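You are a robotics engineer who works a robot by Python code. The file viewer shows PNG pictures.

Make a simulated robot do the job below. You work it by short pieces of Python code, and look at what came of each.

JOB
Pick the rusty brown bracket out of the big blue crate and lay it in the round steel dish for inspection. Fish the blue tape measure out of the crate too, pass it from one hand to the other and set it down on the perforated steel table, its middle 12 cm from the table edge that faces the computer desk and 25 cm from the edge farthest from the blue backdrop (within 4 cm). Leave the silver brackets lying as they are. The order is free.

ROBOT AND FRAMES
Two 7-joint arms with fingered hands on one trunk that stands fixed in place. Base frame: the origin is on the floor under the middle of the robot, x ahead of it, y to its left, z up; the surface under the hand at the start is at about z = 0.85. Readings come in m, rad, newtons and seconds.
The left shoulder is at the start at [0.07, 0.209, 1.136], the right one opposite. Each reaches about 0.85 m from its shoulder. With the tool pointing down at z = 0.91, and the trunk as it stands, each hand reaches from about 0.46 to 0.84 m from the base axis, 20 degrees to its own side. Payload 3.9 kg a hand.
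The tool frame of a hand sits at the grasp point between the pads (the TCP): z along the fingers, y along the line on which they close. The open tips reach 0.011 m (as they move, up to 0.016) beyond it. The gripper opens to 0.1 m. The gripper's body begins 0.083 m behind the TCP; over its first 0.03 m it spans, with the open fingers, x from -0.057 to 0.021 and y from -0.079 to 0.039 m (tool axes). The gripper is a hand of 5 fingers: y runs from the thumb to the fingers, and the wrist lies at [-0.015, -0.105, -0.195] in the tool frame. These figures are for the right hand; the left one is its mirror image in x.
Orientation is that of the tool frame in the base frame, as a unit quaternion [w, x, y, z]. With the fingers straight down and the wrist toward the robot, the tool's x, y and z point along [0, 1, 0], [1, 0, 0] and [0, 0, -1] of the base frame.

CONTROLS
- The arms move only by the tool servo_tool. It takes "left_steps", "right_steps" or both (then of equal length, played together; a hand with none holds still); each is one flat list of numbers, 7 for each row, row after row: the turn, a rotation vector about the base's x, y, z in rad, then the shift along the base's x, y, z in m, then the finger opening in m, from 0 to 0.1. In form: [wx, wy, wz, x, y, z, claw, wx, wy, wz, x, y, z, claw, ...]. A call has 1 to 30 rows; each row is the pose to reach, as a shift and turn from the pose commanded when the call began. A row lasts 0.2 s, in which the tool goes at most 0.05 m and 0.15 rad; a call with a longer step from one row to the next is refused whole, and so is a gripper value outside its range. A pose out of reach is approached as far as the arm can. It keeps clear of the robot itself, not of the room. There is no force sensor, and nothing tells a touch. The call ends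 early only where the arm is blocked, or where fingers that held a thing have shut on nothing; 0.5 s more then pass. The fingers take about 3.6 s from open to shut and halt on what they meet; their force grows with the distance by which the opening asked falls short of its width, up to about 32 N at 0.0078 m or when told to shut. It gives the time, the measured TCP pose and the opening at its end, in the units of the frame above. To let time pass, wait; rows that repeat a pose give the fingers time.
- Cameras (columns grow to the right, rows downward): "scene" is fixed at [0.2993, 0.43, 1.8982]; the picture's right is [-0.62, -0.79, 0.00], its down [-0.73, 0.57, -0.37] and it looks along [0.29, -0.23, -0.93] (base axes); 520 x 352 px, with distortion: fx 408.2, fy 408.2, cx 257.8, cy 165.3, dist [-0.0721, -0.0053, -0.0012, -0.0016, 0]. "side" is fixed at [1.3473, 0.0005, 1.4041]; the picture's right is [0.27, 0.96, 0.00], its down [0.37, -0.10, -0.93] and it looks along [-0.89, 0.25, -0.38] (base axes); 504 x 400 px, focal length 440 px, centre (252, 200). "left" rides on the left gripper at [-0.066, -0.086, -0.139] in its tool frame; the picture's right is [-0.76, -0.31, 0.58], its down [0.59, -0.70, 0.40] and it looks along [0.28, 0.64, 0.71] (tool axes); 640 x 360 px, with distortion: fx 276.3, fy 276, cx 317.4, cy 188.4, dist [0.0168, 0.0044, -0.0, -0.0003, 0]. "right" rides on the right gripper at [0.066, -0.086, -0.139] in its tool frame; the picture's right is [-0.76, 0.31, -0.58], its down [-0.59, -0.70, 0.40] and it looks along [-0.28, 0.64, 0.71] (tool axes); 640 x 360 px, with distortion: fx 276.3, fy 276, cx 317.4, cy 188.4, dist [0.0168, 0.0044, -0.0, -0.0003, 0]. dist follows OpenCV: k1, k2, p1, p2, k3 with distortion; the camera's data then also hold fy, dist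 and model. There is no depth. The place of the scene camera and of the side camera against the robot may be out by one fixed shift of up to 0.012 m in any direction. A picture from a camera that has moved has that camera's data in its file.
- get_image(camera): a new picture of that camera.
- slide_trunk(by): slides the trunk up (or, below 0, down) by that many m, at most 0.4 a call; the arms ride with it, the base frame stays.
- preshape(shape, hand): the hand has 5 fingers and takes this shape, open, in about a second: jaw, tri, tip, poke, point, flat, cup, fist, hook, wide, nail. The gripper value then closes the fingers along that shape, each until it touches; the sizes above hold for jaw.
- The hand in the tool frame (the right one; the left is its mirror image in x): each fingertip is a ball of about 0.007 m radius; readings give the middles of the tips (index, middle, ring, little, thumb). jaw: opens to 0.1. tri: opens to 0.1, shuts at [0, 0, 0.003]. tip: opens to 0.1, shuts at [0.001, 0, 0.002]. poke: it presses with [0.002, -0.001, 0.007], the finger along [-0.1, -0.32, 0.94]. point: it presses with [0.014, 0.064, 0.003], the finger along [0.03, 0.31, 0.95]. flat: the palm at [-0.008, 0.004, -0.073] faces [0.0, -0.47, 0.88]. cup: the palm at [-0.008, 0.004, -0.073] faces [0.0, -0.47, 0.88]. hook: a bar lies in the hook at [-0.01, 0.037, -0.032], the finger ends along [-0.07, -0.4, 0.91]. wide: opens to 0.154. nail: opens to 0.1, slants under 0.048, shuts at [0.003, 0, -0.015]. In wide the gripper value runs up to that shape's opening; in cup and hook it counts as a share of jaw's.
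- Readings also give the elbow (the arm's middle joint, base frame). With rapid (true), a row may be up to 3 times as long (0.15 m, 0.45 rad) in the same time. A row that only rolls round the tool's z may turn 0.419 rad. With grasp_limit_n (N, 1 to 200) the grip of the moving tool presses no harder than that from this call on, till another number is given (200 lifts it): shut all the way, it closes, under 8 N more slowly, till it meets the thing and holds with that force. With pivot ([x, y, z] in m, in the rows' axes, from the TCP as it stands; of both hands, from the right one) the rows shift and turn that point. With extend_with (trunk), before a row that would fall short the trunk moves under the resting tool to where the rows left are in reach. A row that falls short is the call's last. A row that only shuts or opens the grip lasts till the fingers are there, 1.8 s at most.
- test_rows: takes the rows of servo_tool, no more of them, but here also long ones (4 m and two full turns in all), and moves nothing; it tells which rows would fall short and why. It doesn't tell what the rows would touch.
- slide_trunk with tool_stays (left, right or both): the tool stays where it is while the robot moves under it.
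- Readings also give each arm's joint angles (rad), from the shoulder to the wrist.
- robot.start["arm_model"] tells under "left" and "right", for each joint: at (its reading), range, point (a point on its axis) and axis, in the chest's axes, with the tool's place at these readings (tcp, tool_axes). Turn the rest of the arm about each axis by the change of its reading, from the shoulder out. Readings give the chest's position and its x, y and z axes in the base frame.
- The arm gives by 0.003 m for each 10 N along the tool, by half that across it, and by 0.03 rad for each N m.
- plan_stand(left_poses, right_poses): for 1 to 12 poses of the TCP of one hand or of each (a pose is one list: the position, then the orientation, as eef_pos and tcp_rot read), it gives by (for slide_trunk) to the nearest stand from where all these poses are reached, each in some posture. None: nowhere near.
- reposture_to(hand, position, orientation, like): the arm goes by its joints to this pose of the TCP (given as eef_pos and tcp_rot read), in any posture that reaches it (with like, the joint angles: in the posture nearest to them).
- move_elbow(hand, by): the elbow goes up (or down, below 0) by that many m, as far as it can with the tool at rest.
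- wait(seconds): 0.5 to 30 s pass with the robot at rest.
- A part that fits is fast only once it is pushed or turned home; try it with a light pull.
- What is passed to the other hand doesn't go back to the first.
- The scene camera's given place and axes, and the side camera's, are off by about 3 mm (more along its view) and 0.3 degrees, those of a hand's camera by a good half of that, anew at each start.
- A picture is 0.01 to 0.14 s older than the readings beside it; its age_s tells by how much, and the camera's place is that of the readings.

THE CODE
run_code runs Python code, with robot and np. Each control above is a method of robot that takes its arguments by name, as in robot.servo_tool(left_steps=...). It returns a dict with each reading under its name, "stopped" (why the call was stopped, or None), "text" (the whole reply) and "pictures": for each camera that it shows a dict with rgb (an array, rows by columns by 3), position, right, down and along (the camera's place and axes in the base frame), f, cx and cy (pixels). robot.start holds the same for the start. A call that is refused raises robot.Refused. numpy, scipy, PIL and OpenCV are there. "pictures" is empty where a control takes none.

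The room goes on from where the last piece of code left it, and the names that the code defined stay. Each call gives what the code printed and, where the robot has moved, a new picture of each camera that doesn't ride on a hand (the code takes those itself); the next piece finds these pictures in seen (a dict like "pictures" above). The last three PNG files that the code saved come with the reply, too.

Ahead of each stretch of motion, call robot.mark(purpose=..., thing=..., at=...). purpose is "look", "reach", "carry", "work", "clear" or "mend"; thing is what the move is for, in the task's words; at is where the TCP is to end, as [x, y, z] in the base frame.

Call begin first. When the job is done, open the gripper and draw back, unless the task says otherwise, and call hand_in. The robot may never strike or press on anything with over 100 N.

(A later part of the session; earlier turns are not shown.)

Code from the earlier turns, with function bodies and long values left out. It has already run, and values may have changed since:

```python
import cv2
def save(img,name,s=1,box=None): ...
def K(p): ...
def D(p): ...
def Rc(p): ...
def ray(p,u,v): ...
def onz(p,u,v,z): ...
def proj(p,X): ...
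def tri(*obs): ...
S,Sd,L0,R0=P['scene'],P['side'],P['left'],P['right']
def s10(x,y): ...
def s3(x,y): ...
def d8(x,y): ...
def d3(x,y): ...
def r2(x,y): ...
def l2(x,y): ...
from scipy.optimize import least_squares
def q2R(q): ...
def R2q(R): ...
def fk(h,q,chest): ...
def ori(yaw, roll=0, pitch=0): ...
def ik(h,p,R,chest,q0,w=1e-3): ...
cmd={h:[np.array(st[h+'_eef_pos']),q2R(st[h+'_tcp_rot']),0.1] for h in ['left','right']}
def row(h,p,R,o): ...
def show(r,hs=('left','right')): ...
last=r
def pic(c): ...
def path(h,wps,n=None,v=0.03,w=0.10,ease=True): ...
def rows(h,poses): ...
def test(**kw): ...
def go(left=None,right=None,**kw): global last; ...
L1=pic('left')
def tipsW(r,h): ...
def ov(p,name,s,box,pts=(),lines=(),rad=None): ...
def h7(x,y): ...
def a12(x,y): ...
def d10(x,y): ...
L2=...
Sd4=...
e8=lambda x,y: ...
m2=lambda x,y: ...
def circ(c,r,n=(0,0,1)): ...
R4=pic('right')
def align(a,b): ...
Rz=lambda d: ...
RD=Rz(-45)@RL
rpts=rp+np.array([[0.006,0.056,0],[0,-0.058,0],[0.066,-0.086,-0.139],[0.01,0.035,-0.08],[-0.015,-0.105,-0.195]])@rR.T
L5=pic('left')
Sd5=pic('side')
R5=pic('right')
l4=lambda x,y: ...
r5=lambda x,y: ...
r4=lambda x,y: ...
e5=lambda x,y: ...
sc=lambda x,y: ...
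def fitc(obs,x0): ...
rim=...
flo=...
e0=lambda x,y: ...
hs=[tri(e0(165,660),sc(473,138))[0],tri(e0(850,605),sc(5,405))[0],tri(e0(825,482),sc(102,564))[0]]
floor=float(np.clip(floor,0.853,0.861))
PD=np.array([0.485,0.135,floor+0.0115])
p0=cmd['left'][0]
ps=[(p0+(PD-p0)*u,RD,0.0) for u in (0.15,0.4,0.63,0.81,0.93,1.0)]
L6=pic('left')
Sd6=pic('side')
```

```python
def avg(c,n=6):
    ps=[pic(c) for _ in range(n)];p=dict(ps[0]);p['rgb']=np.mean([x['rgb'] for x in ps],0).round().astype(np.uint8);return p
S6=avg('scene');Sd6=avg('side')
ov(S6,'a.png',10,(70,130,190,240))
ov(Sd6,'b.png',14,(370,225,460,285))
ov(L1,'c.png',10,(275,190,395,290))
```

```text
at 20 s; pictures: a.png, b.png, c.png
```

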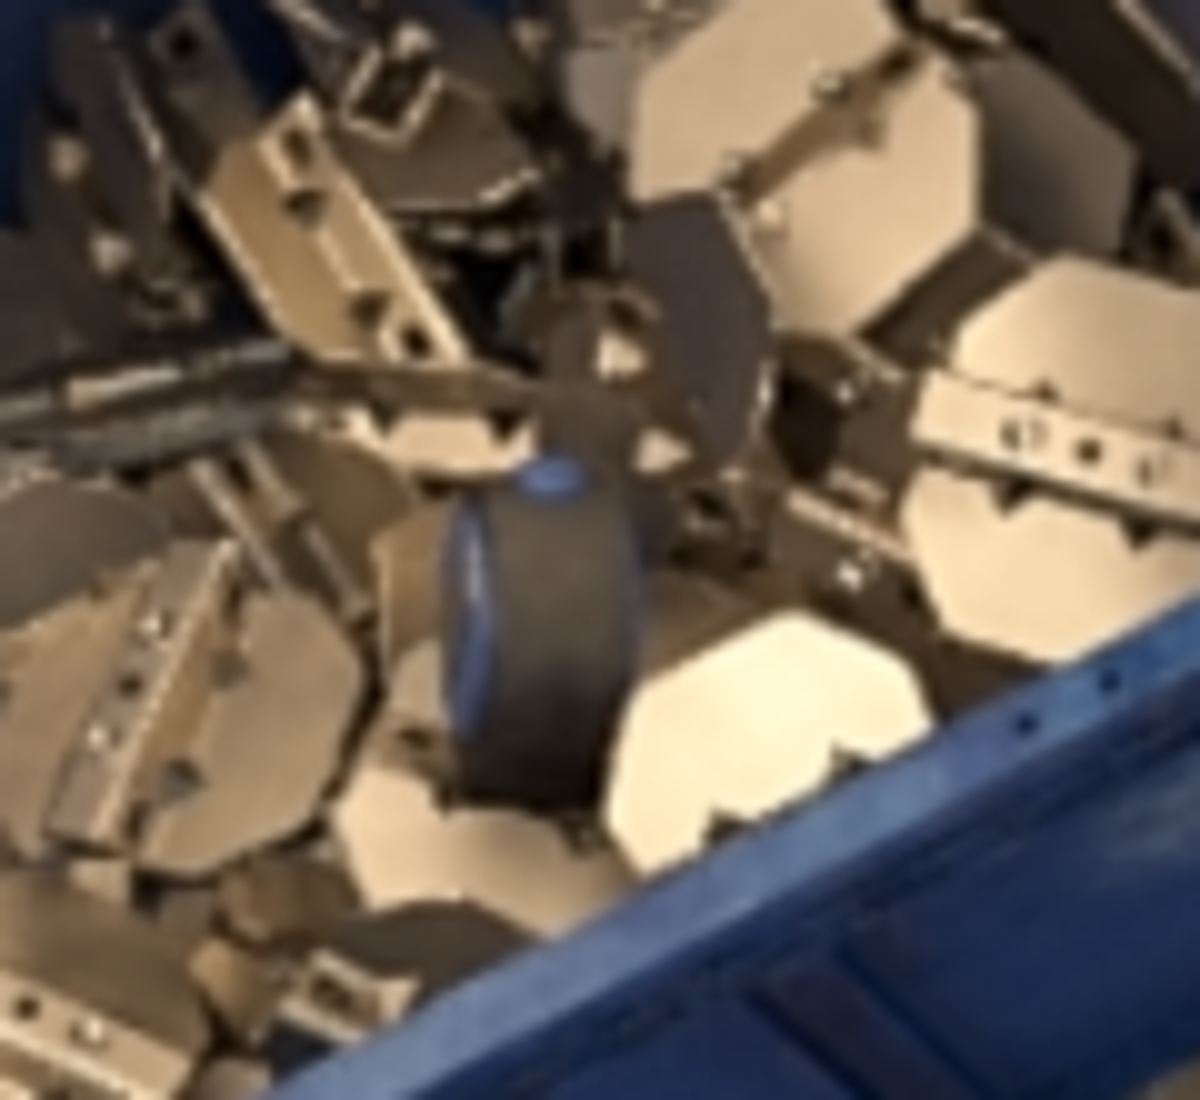

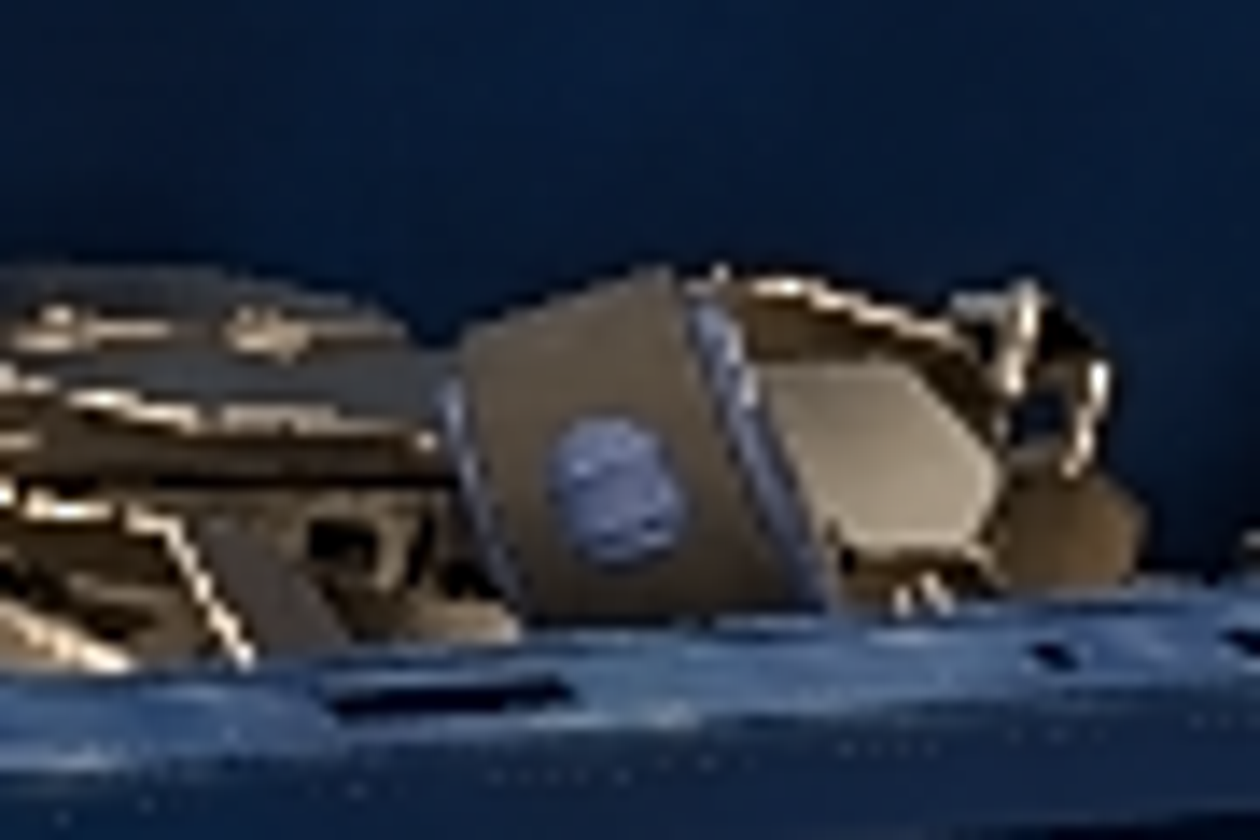

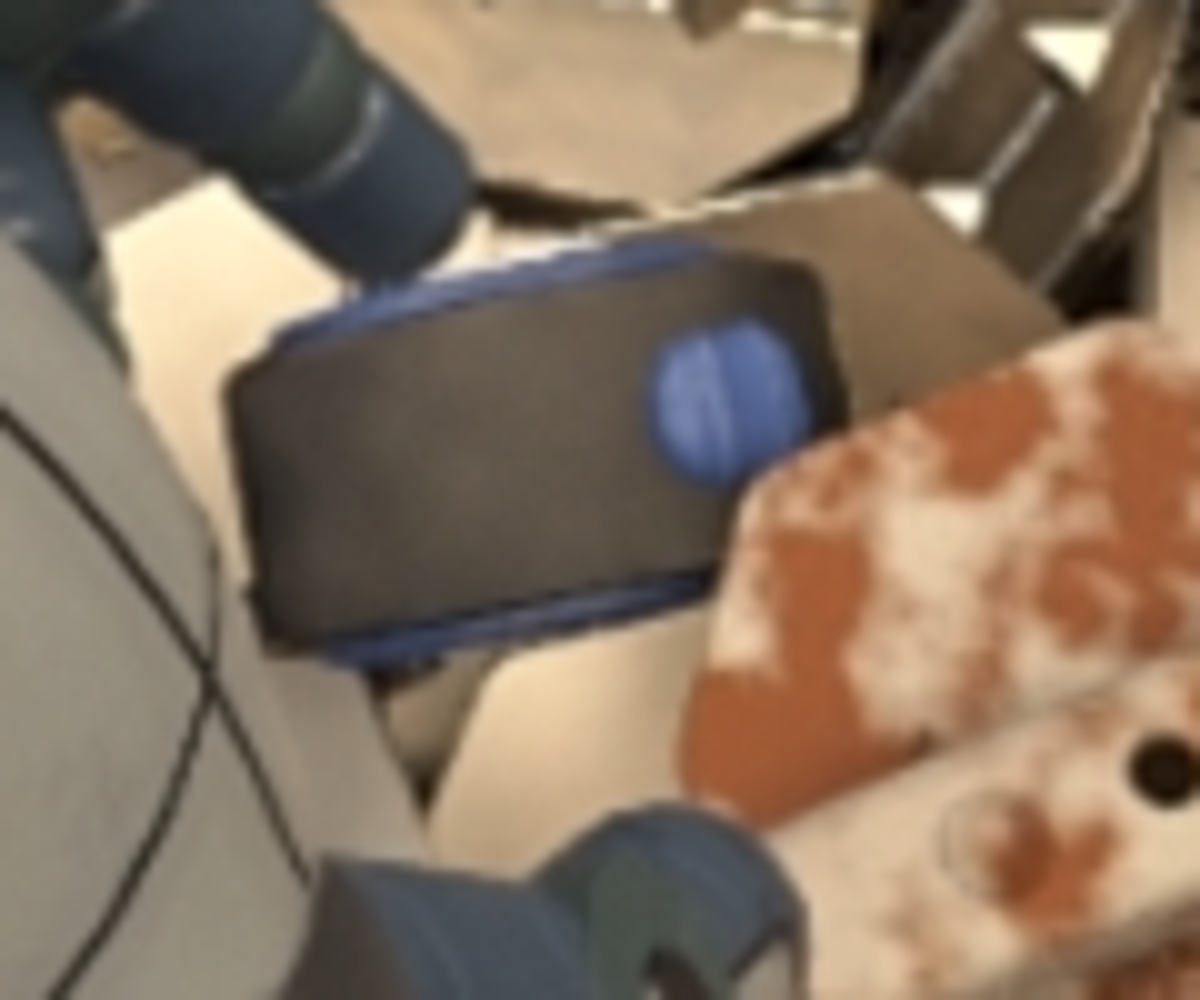

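```python
H=np.array([0.7656,0.4124,1.0107])
def corr(p,uv):
    q=dict(p);d=np.array(uv)-proj(p,H)[0];q['cx']=p['cx']+d[0];q['cy']=p['cy']+d[1];print(d);return q
Sc=corr(S6,s10(530,488)[1:]);Sdc=corr(Sd6,d8(463,401)[1:])
outl=[(Sc,(70,130),10,[(462,505),(500,482),(590,480),(622,520),(636,600),(622,720),(590,803),(520,808),(465,795),(450,700),(448,580)]),
      (Sdc,(370,225),14,[(465,335),(560,300),(660,266),(735,400),(805,570),(470,450),(520,590)]),
      (L1,(275,190),10,[(222,385),(238,520),(268,645),(450,630),(700,572),(848,410),(820,275),(700,255),(500,280),(300,340)])]
def axis(az,el): az,el=np.radians([az,el]);return np.array([np.cos(az)*np.cos(el),np.sin(az)*np.cos(el),np.sin(el)])
def cyl(x): 
    a=axis(x[3],x[4]);return [circ(x[:3]+s*a*x[6]/2,x[5],a) for s in (-1,1)]
def fitcyl(outl,x0,fix=False):
    def f(x):
        res=[]
        for p,o,s,pts in outl:
            hull=cv2.convexHull(proj(p,np.vstack(cyl(x))).astype(np.float32))
            res+=[cv2.pointPolygonTest(hull,(o[0]+u/s-.5,o[1]+v/s-.5),True) for u,v in pts]
        if fix: res+=[3000*(x[5]-x0[5]),3000*(x[6]-x0[6])]
        return res
    s=least_squares(f,x0,diff_step=1e-4,x_scale=[.001,.001,.001,1,1,.001,.001]);return s.x,np.std(s.fun)
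T,e=fitcyl(outl,np.array([0.73,0.49,0.98,55,25,0.036,0.034]));print(T,e)
ov(Sc,'a.png',10,(70,130,190,240),lines=cyl(T),pts=[T[:3]])
ov(Sdc,'b.png',14,(370,225,460,285),lines=cyl(T),pts=[T[:3]])
ov(L1,'c.png',10,(275,190,395,290),lines=cyl(T),pts=[T[:3]])
```

```text
[-0.0286  0.9053]
[-1.2594 -2.5387]
[ 0.7388  0.4976  0.9701 64.1117 25.2938  0.0366  0.0326] 0.8178459546327431
at 20 s; pictures: a.png, b.png, c.png
```

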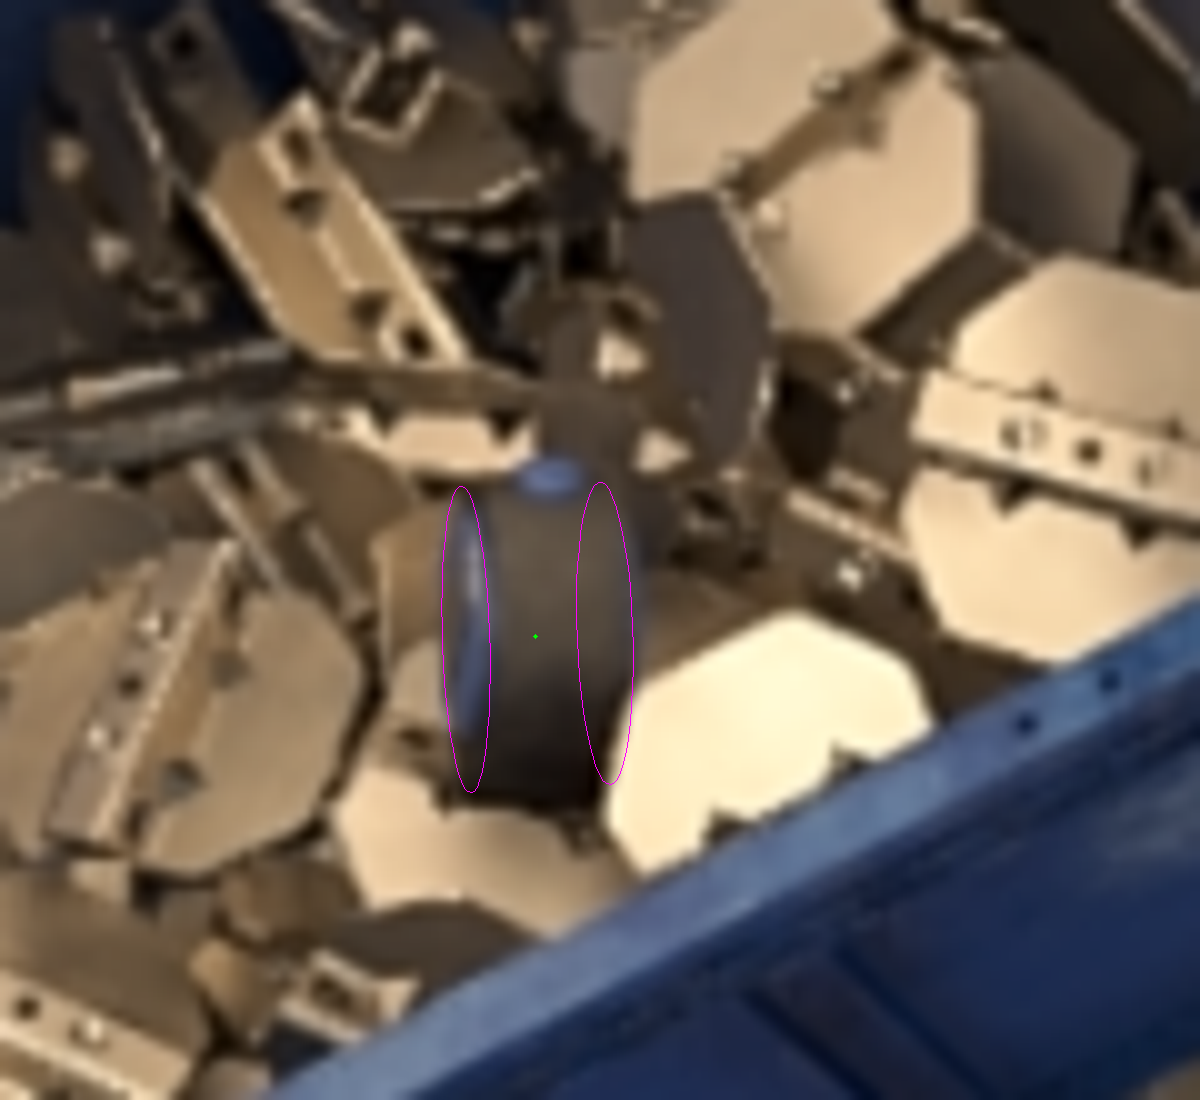

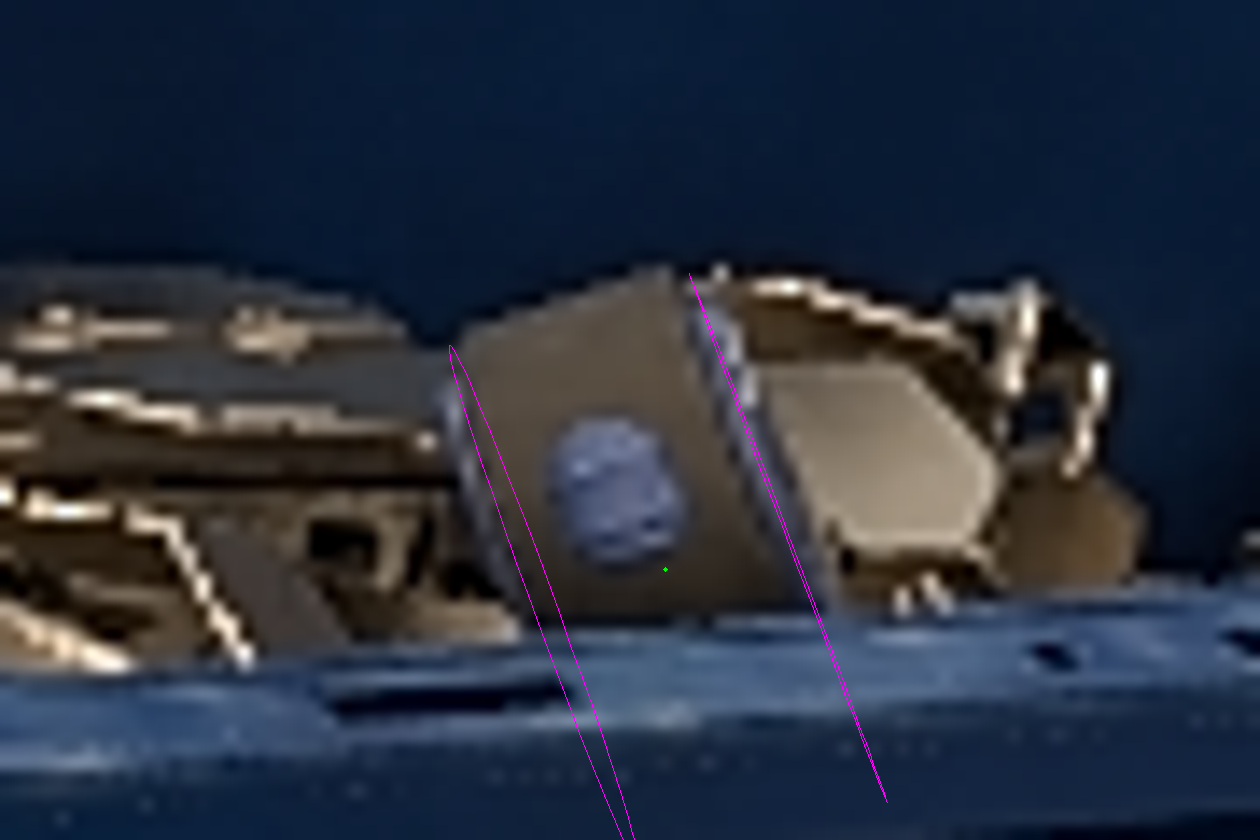

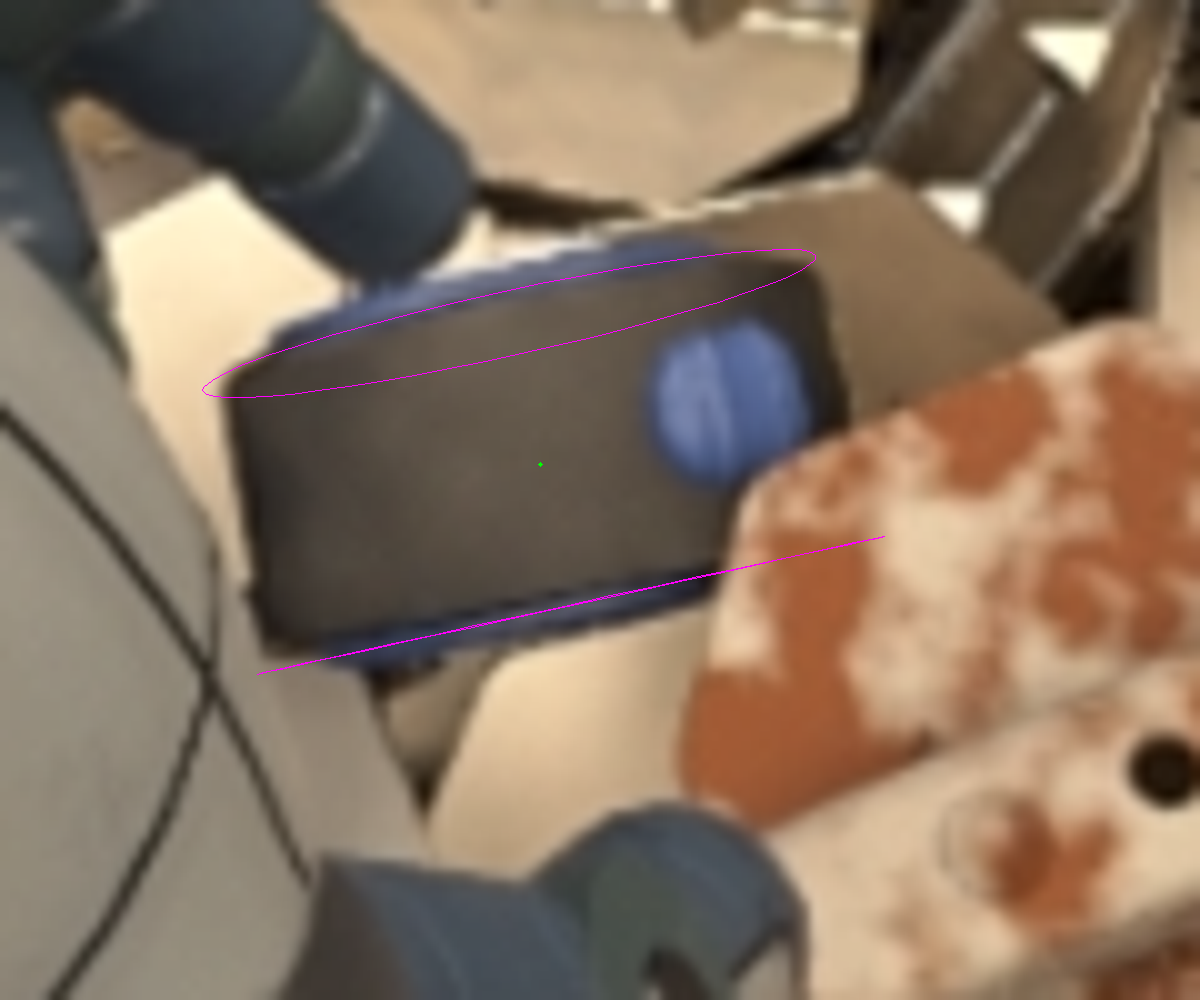

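```python
up=np.array([0.487,0.142,0.99])
robot.mark(purpose='clear',thing='rusty brown bracket',at=[float(v) for v in up])
p1=PD+[0,0,0.0045]
ps=[(PD+[0,0,0.003],RD,0.018),(p1,RD,0.03),(p1,RD,0.04),(p1+[0,0,0.001],RD,0.045),(p1+[0,0,0.004],RD,0.05)]
ps+=[(p1+(up-p1)*u,RD,o) for u,o in ((0.12,0.055),(0.3,0.06),(0.55,0.065),(0.82,0.07),(1,0.075))]
r=go(left=ps)
r=robot.preshape(shape='tri',hand='left');last=r;cmd['left'][2]=0.1;show(r,['left'])
L7=pic('left');Sd7=pic('side');S7=pic('scene')
ov(L7,'l.png',2,(0,0,640,360))
pts=fk('left',last['left_joint angles'],np.array(last['chest position']))[2]
fa=(pts[4]-pts[5])/np.linalg.norm(pts[4]-pts[5])
ov(Sd7,'b.png',7,(160,60,330,300),[pts[5]+fa*d for d in (0,0.06,0.12)],rad=0.04)
```

```text
t 23.2 stopped None chest [0.0, 0.0012, 1.1977]
left [0.4896, 0.1418, 0.9913] [0.161, 0.464, 0.863, -0.116] open 0.08 elbow [0.2076, 0.4602, 1.2245] q [1.829, 1.162, 1.218, 2.368, -1.847, -1.494, 2.506]
  tips [[-0.0005, 0.0441, 0.0017], [0.009, -0.0124, -0.0316], [0.0242, -0.0176, -0.0397], [0.033, -0.0162, -0.049], [0.0, -0.0448, 0.0029]]
  err [ 0.0026 -0.0002  0.0013] [-0.0008 -0.0051 -0.0007]
t 24.1 stopped None chest [-0.0001, 0.0011, 1.1977]
left [0.4894, 0.1419, 0.9915] [0.159, 0.464, 0.864, -0.115] open 0.0972 elbow [0.2076, 0.4602, 1.2245] q [1.829, 1.162, 1.218, 2.368, -1.847, -1.494, 2.506]
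  tips [[-0.0082, 0.0554, 0.0002], [0.0086, 0.0504, 0.0033], [0.0242, -0.0176, -0.0397], [0.033, -0.0162, -0.049], [-0.0001, -0.058, 0.0025]]
  err [ 0.0024 -0.0001  0.0015] [ 0.003  -0.0023  0.0001]
at 24 s; pictures: scene, side, l.png, b.png
```

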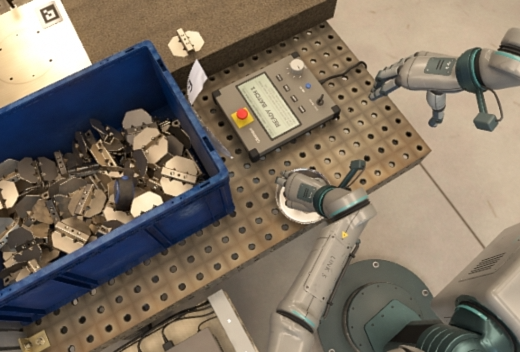

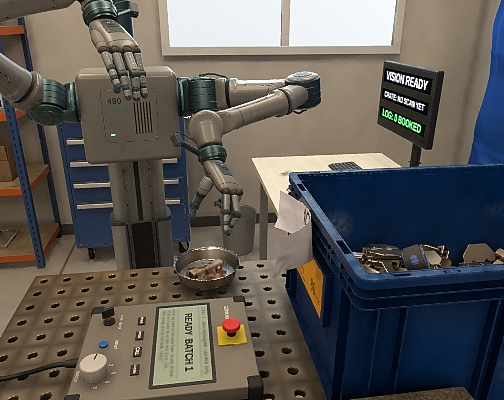

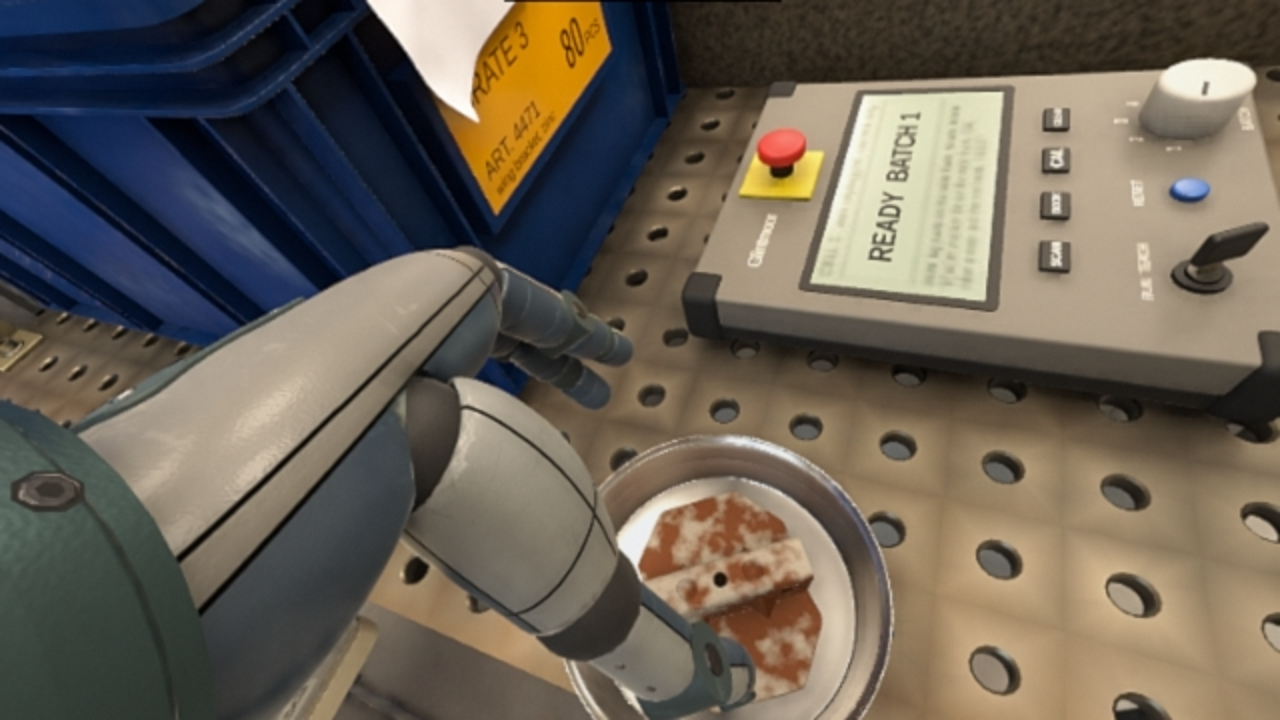

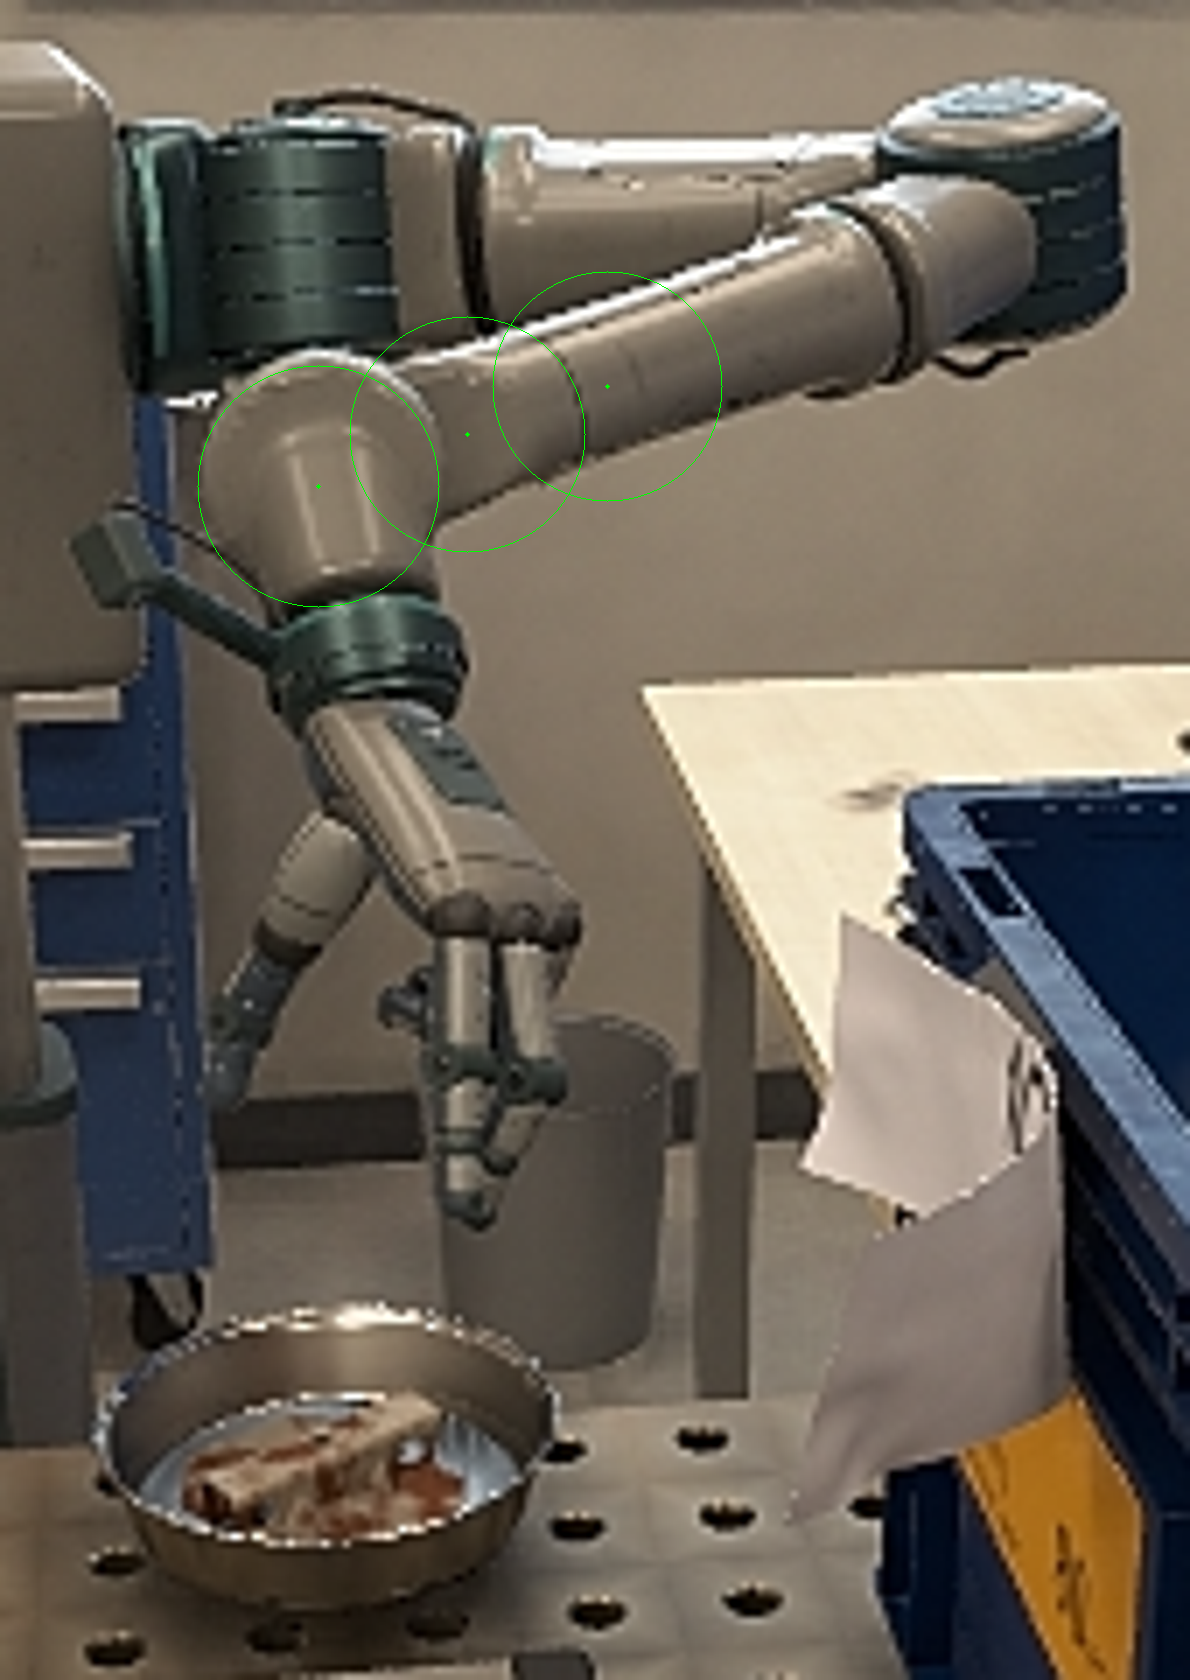

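```python
C0=np.array([0.587,0.307]);ex=np.array([np.cos(np.radians(7.4)),-np.sin(np.radians(7.4))]);ey=np.array([-ex[1],ex[0]])
def crate_d(X):
    X=np.atleast_2d(X);u=np.c_[(X[:,:2]-C0)@ex,(X[:,:2]-C0)@ey,X[:,2]]
    bs=[([-0.022,-0.022,.85],[0,0.58,1.12]),([-0.022,-0.022,.85],[0.38,0,1.12]),([0.36,-0.022,.85],[0.38,0.58,1.12])]
    return np.min([np.linalg.norm(np.maximum(np.maximum(np.array(a)-u,u-np.array(b)),0),axis=1) for a,b in bs],0)
def body(h,p,R,elb,o=0.06):
    s=1 if h=='left' else -1
    w=p+R@[0.015*s,-0.105,-0.195];ha=R@[0,0.603,0.798];fa=(elb-w)/np.linalg.norm(elb-w)
    sp=[(w,0.043)]+[(w+fa*d,0.031) for d in np.arange(0.03,0.3,0.015)]+[(w+ha*d,0.036) for d in (0.03,0.05,0.07)]+[(w+ha*0.11,0.03)]
    sp+=[(p+R@[-0.066*s,-0.09,-0.145],0.025),(p+R@[0,0.02,-0.075],0.02),(p+R@[0.04*s,0.02,-0.08],0.02),(p+R@[0,o/2+.007,0.003],0.009),(p+R@[0,-o/2-.008,0.003],0.009),(p+R@[0,-0.05,-0.06],0.015)]
    return np.array([a for a,b in sp]),np.array([b for a,b in sp])
aT=axis(T[3],T[4]);cT=T[:3].copy();uT=np.cross(np.cross(aT,[0,0,1]),aT);uT/=np.linalg.norm(uT);print(aT,uT)
ch=np.array(last['chest position']);sh=ch+[0.07,0.2087,0]
res=[]
for yaw in (50,55,60,64):
  for pit in (0,4,8,10,12,15):
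    for roll in (6,3,0,-3,-6):
        R=ori(yaw,roll,pit);p=cT+0.012*uT-0.003*R[:,2]
        X,rr=body('left',p,R,np.array([0.31,0.38,1.2]))
        d=np.linalg.norm(X[0]-sh);c=crate_d(X)-rr
        if d<0.615 and c.min()>0.006: print(yaw,pit,roll,'mis',round(np.degrees(np.arccos(R[:,1]@aT)),1),'reach',round(d,3),'clear',round(c.min(),3),c.argmin(),X[0])
g=lambda x,y:(Sc,70+x/10-.5,130+y/10-.5);k=lambda x,y:(L1,275+x/10-.5,190+y/10-.5);s14=lambda x,y:(Sdc,370+x/14-.5,225+y/14-.5)
print('brown corner',tri(g(378,545),k(878,175)))
print('wing corners',tri(g(368,670),k(680,212)),tri(g(300,590),k(860,105)))
print('light plate',tri(g(330,815),k(225,175)))
print('bright',tri(g(795,608),s14(235,265)),tri(g(795,608),s14(440,435)))
for p in (L1,L2): print([proj(p,onz(*g(795,608),z))[0]*2 for z in (0.96,0.98,1.0,1.02)])
print([(proj(Sdc,onz(*g(795,608),z))[0]-[370,225])*14 for z in (0.96,0.98,1.0,1.02)])
print([(proj(Sdc,onz(*g(635,685),z))[0]-[370,225])*14 for z in (0.96,0.98,1.0,1.02)])
```

```text
[0.3948 0.8134 0.4273] [-0.1865 -0.3844  0.9041]
50 4 0 mis 25.2 reach 0.614 clear 0.024 2 [0.6489 0.4118 1.1711]
50 4 -3 mis 25.2 reach 0.609 clear 0.021 0 [0.641  0.4185 1.17  ]
50 4 -6 mis 25.2 reach 0.604 clear 0.014 0 [0.6332 0.4252 1.1684]
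50 8 6 mis 21.9 reach 0.614 clear 0.018 3 [0.6564 0.3884 1.1628]
50 8 3 mis 21.9 reach 0.608 clear 0.017 2 [0.6484 0.3951 1.1629]
50 8 0 mis 21.9 reach 0.603 clear 0.016 0 [0.6405 0.4019 1.1624]
50 8 -3 mis 21.9 reach 0.598 clear 0.009 0 [0.6327 0.4086 1.1613]
50 10 6 mis 20.3 reach 0.609 clear 0.014 2 [0.6524 0.3836 1.1581]
50 10 3 mis 20.3 reach 0.603 clear 0.013 2 [0.6444 0.3903 1.1582]
50 10 0 mis 20.3 reach 0.598 clear 0.01 0 [0.6365 0.3971 1.1577]
50 12 6 mis 18.8 reach 0.604 clear 0.009 2 [0.6484 0.379  1.1532]
50 12 3 mis 18.8 reach 0.599 clear 0.009 2 [0.6405 0.3856 1.1532]
55 4 -3 mis 23.0 reach 0.612 clear 0.023 2 [0.6478 0.4105 1.17  ]
55 4 -6 mis 23.0 reach 0.607 clear 0.019 0 [0.6395 0.4164 1.1684]
55 8 3 mis 19.4 reach 0.615 clear 0.018 3 [0.6573 0.3878 1.1629]
55 8 0 mis 19.4 reach 0.608 clear 0.017 2 [0.6488 0.3938 1.1624]
55 8 -3 mis 19.4 reach 0.602 clear 0.015 0 [0.6404 0.3999 1.1613]
55 8 -6 mis 19.4 reach 0.597 clear 0.008 0 [0.6321 0.406  1.1597]
55 10 3 mis 17.6 reach 0.61 clear 0.014 2 [0.6537 0.3827 1.1582]
55 10 0 mis 17.6 reach 0.604 clear 0.012 2 [0.6452 0.3887 1.1577]
55 10 -3 mis 17.6 reach 0.598 clear 0.01 0 [0.6369 0.3948 1.1566]
55 12 6 mis 15.8 reach 0.612 clear 0.01 3 [0.6587 0.3717 1.1532]
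55 12 3 mis 15.8 reach 0.606 clear 0.009 2 [0.6502 0.3777 1.1532]
55 12 0 mis 15.8 reach 0.599 clear 0.008 2 [0.6417 0.3837 1.1527]
60 4 -6 mis 21.7 reach 0.611 clear 0.022 2 [0.6465 0.4083 1.1684]
60 8 0 mis 17.7 reach 0.615 clear 0.018 3 [0.6578 0.3866 1.1624]
60 8 -3 mis 17.7 reach 0.608 clear 0.016 2 [0.6489 0.3919 1.1613]
60 8 -6 mis 17.7 reach 0.601 clear 0.014 1 [0.6401 0.3972 1.1597]
60 10 0 mis 15.8 reach 0.611 clear 0.014 3 [0.6547 0.3811 1.1577]
60 10 -3 mis 15.8 reach 0.604 clear 0.012 2 [0.6458 0.3865 1.1566]
60 10 -6 mis 15.8 reach 0.597 clear 0.009 0 [0.637  0.3919 1.155 ]
60 12 3 mis 13.8 reach 0.614 clear 0.011 3 [0.6606 0.3706 1.1532]
60 12 0 mis 13.8 reach 0.607 clear 0.009 2 [0.6516 0.3759 1.1527]
60 12 -3 mis 13.8 reach 0.6 clear 0.007 2 [0.6428 0.3812 1.1517]
64 4 -6 mis 21.3 reach 0.614 clear 0.022 2 [0.6526 0.4022 1.1684]
64 8 -3 mis 17.3 reach 0.613 clear 0.017 3 [0.6562 0.386  1.1613]
64 8 -6 mis 17.3 reach 0.606 clear 0.014 2 [0.647  0.3907 1.1597]
64 10 -3 mis 15.3 reach 0.609 clear 0.013 2 [0.6535 0.3804 1.1566]
64 10 -6 mis 15.3 reach 0.602 clear 0.01 2 [0.6443 0.3852 1.155 ]
64 12 0 mis 13.3 reach 0.613 clear 0.01 3 [0.66   0.3702 1.1527]
64 12 -3 mis 13.3 reach 0.606 clear 0.008 2 [0.6508 0.375  1.1517]
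brown corner (array([0.7967, 0.5185, 0.9432]), [array([-0.1, -0.1]), array([-0.1,  0.2])])
wing corners (array([0.775 , 0.5385, 0.9327]), [array([-0.1, -0.1]), array([-0.1,  0.2])]) (array([0.8066, 0.5416, 0.9249]), [array([0.5, 0.2]), array([ 0.2, -0.8])])
light plate (array([0.7284, 0.5588, 0.9726]), [array([0.4, 0.1]), array([ 0.2, -0.7])])
bright (array([0.6956, 0.4481, 1.0007]), [array([-2.4,  0.2]), array([-3. ,  0.3])]) (array([0.7116, 0.4584, 0.9803]), [array([-7.5,  0.4]), array([-9.6,  0.7])])
[array([670.7831, 583.7993]), array([646.12  , 583.9524]), array([618.3709, 584.1424]), array([586.9086, 584.3804])]
[array([543.7718, 558.7748]), array([500.8702, 555.5624]), array([450.725 , 551.8623]), array([391.2655, 547.5556])]
[array([182.9187, 576.9357]), array([163.3479, 419.2567]), array([143.7832, 261.6281]), array([124.2249, 104.0498])]
[array([477.5451, 561.3137]), array([451.7609, 404.659 ]), array([425.98  , 248.0243]), array([400.2024,  91.4095])]
at 24 s; pictures: none, as the robot has not moved
```

```python
RT=ori(60,-3,8);GT=cT+0.012*uT-0.003*RT[:,2]
hovT=GT+0.09*uT
ps=path('left',[([0.51,0.19,1.135],ori(38,-12,1),0.09),([0.59,0.30,1.19],ori(48,-7,4),0.078),([0.685,0.41,1.15],ori(58,-4,7),0.068),(hovT,RT,0.062)],v=0.034)
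q=np.array(last['left_joint angles']);mc=1
for p,R,o in ps:
    q,e=ik('left',p,R,ch,q);pts=fk('left',q,ch)[2]
    X,rr=body('left',p,R,pts[3],o);c=(crate_d(X)-rr).min();d=(np.linalg.norm(X[:,None]-rpts[None],axis=2).min(1)-rr).min();mc=min(mc,c,d-0.02)
    print(p,q.round(2),round(e,4),round(c,3),round(d,3))
t=robot.test_rows(left_steps=rows('left',ps))['text'];print(t)
if t.startswith('every row') and mc>0.025:
    robot.mark(purpose='reach',thing='blue tape measure',at=[float(v) for v in GT])
    r=go(left=ps)
    L8=pic('left');Sd8=pic('side')
    tw=[GT+RT@np.array(a) for a in ([0,-0.038,0.003],[-0.008,0.037,0.003],[0.009,0.036,0.003])]
    ov(L8,'l.png',2,(0,0,640,360),tw,lines=cyl(T),rad=0.008)
    ov(L8,'c.png',6,(280,190,480,360),tw,lines=cyl(T),rad=0.008)
```

```text
[0.4873 0.1436 1.0074] [ 1.87  1.15  1.24  2.37 -1.77 -1.55  2.5 ] 0.0 0.1 0.106
[0.4885 0.1471 1.0299] [ 1.92  1.14  1.26  2.36 -1.66 -1.62  2.49] 0.0 0.098 0.089
[0.491  0.153  1.0558] [ 1.98  1.13  1.29  2.33 -1.54 -1.69  2.47] 0.0 0.094 0.071
[0.4953 0.1618 1.0831] [ 2.04  1.11  1.32  2.29 -1.43 -1.77  2.45] 0.0 0.089 0.058
[0.5012 0.1734 1.1094] [ 2.1   1.09  1.34  2.24 -1.33 -1.85  2.43] 0.0 0.076 0.053
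[0.5087 0.1875 1.1319] [ 2.14  1.08  1.35  2.18 -1.26 -1.92  2.41] 0.0 0.062 0.057
[0.5202 0.2065 1.1509] [ 2.17  1.07  1.35  2.11 -1.22 -1.97  2.37] 0.0 0.049 0.071
[0.5395 0.2339 1.1693] [ 2.18  1.06  1.35  2.01 -1.2  -2.01  2.32] 0.0 0.043 0.097
[0.5633 0.2656 1.1835] [ 2.18  1.04  1.35  1.88 -1.22 -2.03  2.25] 0.0 0.054 0.131
[0.5873 0.2966 1.1899] [ 2.16  1.01  1.35  1.76 -1.26 -2.02  2.18] 0.0 0.06 0.165
[0.6111 0.3253 1.1874] [ 2.13  0.98  1.34  1.64 -1.32 -1.99  2.12] 0.0 0.052 0.195
[0.6367 0.3542 1.1794] [ 2.08  0.94  1.33  1.5  -1.39 -1.93  2.06] 0.0 0.045 0.221
[0.6604 0.3807 1.1679] [ 2.04  0.89  1.32  1.36 -1.45 -1.87  2.  ] 0.0 0.051 0.247
[0.6794 0.4029 1.155 ] [ 1.99  0.85  1.31  1.24 -1.5  -1.8   1.94] 0.0 0.058 0.266
[0.6927 0.4201 1.1405] [ 1.95  0.82  1.3   1.15 -1.54 -1.74  1.89] 0.0 0.066 0.281
[0.703  0.434  1.1206] [ 1.91  0.79  1.29  1.08 -1.58 -1.67  1.85] 0.0 0.074 0.294
[0.7108 0.4448 1.0993] [ 1.87  0.78  1.28  1.02 -1.61 -1.61  1.83] 0.0 0.07 0.303
[0.7161 0.4527 1.0801] [ 1.83  0.76  1.27  0.98 -1.64 -1.55  1.81] 0.0 0.062 0.308
[0.7194 0.4581 1.0652] [ 1.81  0.75  1.26  0.96 -1.66 -1.51  1.8 ] 0.0 0.055 0.311
every row is in reach
left fingertips at the last pose, as now bent (base frame): [[0.754, 0.501, 1.075], [0.737, 0.506, 1.069], [0.686, 0.452, 1.102], [0.677, 0.457, 1.111], [0.691, 0.409, 1.055]]
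t 28.4 stopped None chest [-0.0005, -0.0001, 1.1956]
left [0.7205, 0.4573, 1.066] [0.041, 0.263, 0.962, 0.059] open 0.0618 elbow [0.2962, 0.3833, 1.2457] q [1.824, 0.745, 1.232, 0.944, -1.635, -1.496, 1.784]
  tips [[-0.0091, 0.0385, 0.004], [0.01, 0.038, 0.0049], [0.0231, -0.0169, -0.0405], [0.0331, -0.0152, -0.0481], [0.0006, -0.0388, 0.0028]]
  err [ 0.0011 -0.0008  0.0008] [-0.0015  0.0055 -0.0063]
at 28 s; pictures: scene, side, l.png, c.png
```

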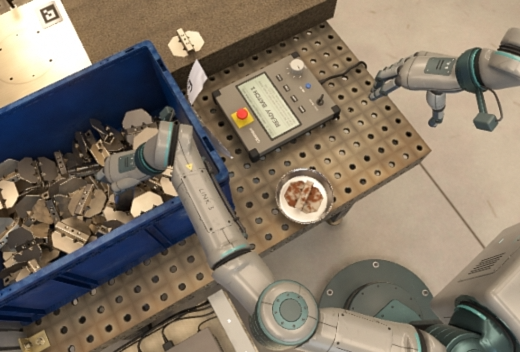

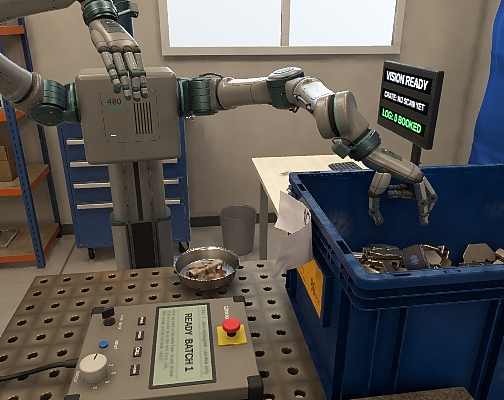

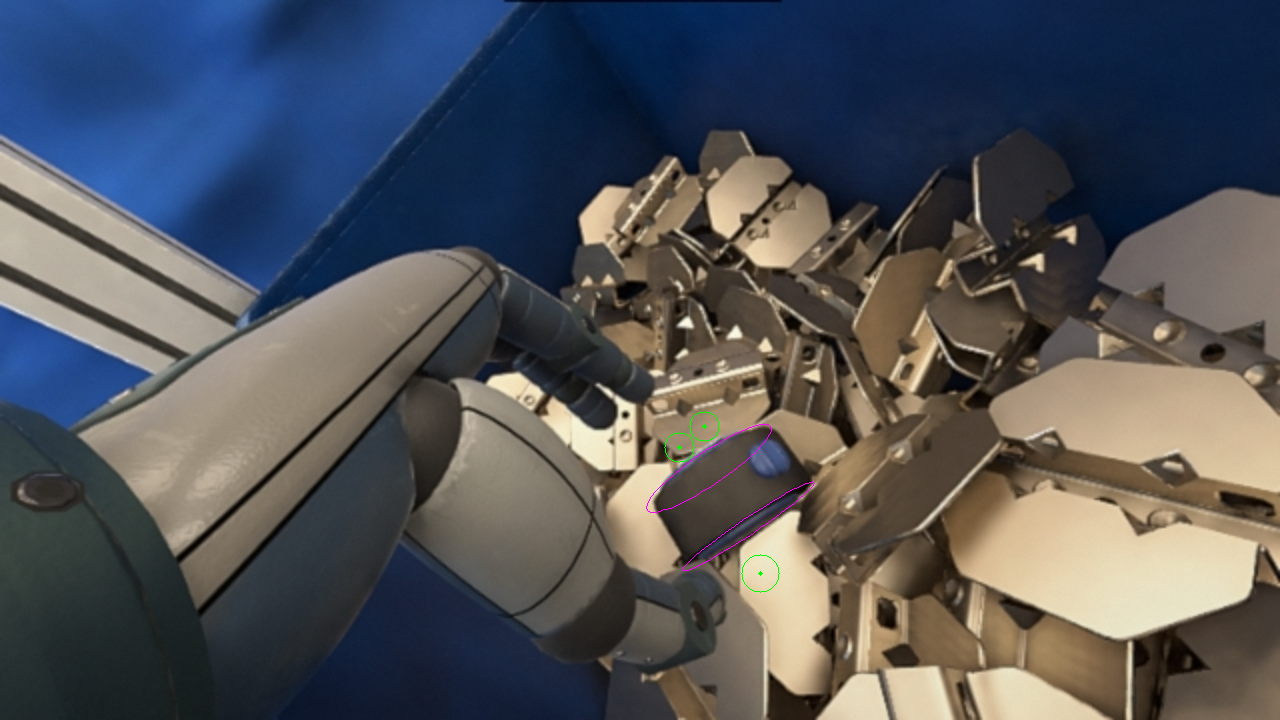

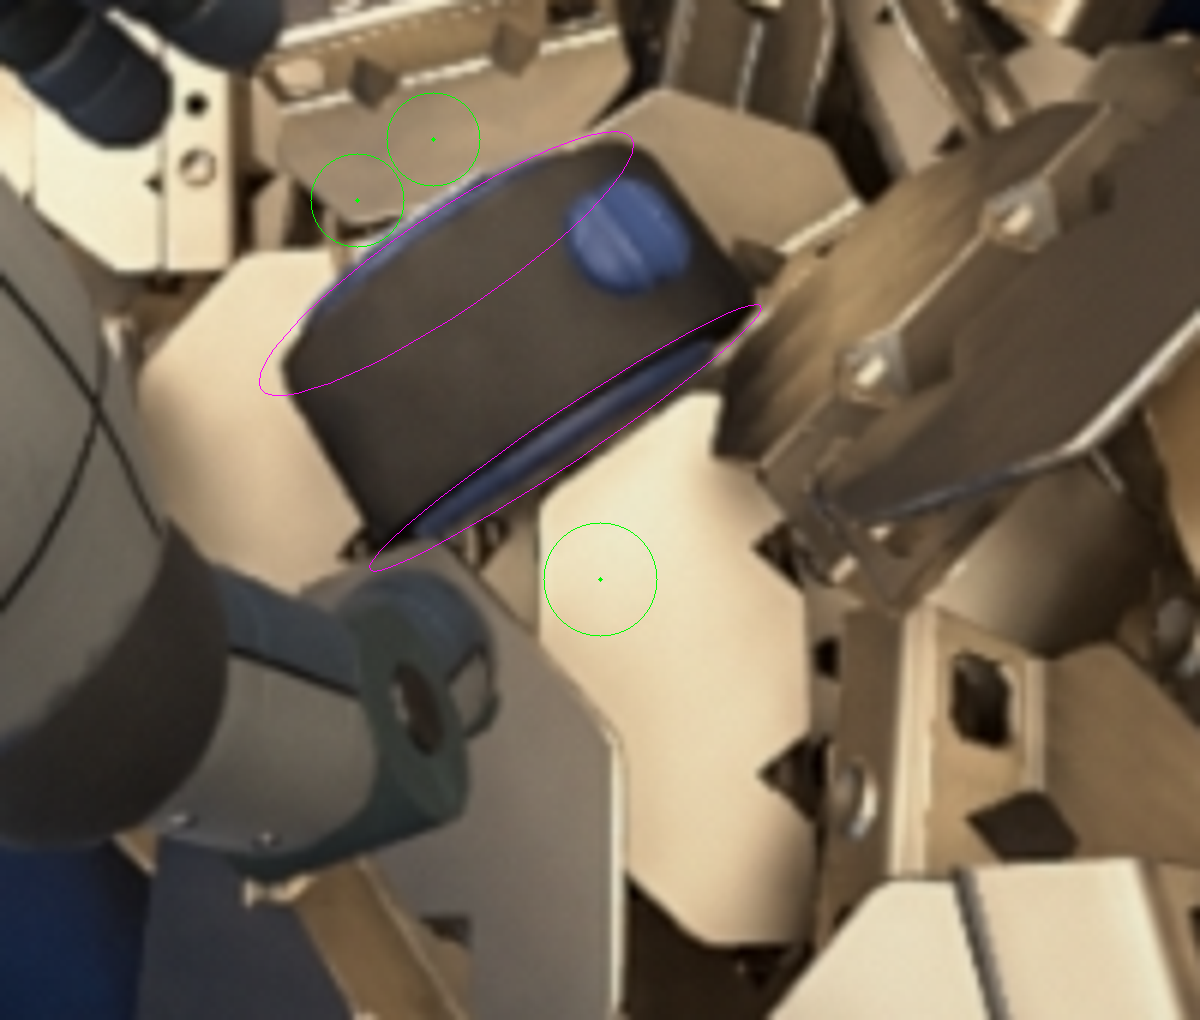

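```python
l6=lambda x,y:(L8,280+x/6-.5,190+y/6-.5)
A=tri(l6(620,745),g(795,608));Bc=tri(l6(432,538),g(635,685));print(A,Bc)
print('under',tri(l6(540,495),k(497,660)))
print('light',tri(l6(245,252),k(225,175)),tri(l6(140,385),k(103,240)))
outl2=outl+[(L8,(280,190),6,[(283,375),(325,460),(372,540),(400,548),(722,343),(750,305),(700,225),(645,150),(600,143),(320,305)])]
T2,e=fitcyl(outl2,T);print(T2,e)
def segd(P,a,b):
    t=np.clip((P-a)@(b-a)/((b-a)@(b-a)),0,1);return np.linalg.norm(P-a-t*(b-a))
for d in (0,0.01,0.02,0.03,0.04):
    p=GT+d*uT
    print(d,[round(segd(p+RT@np.array(a),A[0],Bc[0]),4) for a in ([0,-0.039,0.003],[0,-0.045,-0.02],[0,-0.05,-0.04])],p+RT@[0,-0.039,0.003])
q,e=ik('left',GT,RT,np.array(last['chest position']),np.array(last['left_joint angles']));pts=fk('left',q,np.array(last['chest position']))[2]
X,rr=body('left',GT,RT,pts[3]);print(q,pts[3],pts[5],(crate_d(X)-rr)[:8])
test(left=path('left',[(GT,RT,0.062)],n=7))
```

```text
(array([0.7018, 0.4437, 0.9798]), [array([0. , 0.2]), array([-0., -0.])]) (array([0.7087, 0.4841, 0.98  ]), [array([-0. , -0.1]), array([ 0.1, -0. ])])
under (array([0.7224, 0.4843, 0.9621]), [array([-0.7,  0.3]), array([ 0.6, -0. ])])
light (array([0.7288, 0.5572, 0.9726]), [array([-1. ,  0.5]), array([ 0.9, -0.1])]) (array([0.7039, 0.5665, 0.9659]), [array([ 2.9, -4.1]), array([-3.5,  2.4])])
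[ 0.7397  0.4972  0.9705 62.429  25.437   0.0355  0.032 ] 0.9909304308138632
0 [np.float64(0.0133), np.float64(0.0194), np.float64(0.0369)] [0.7172 0.4595 0.9755]
0.01 [np.float64(0.0123), np.float64(0.0275), np.float64(0.0458)] [0.7154 0.4557 0.9845]
0.02 [np.float64(0.017), np.float64(0.0361), np.float64(0.055)] [0.7135 0.4518 0.9936]
0.03 [np.float64(0.0245), np.float64(0.045), np.float64(0.0644)] [0.7116 0.448  1.0026]
0.04 [np.float64(0.0328), np.float64(0.0542), np.float64(0.074)] [0.7098 0.4442 1.0116]
[ 1.6465  0.6588  1.2103  0.6909 -1.6904 -1.2431  1.6634] [0.3144 0.363  1.2037] [0.6488 0.3917 1.1613] [0.0222 0.0189 0.0165 0.0178 0.0197 0.0236 0.0309 0.0404]
every row is in reach
left fingertips at the last pose, as now bent (base frame): [[0.763, 0.521, 0.987], [0.748, 0.53, 0.986], [0.703, 0.486, 1.021], [0.694, 0.491, 1.029], [0.717, 0.46, 0.977]]
at 28 s; pictures: scene, side
```

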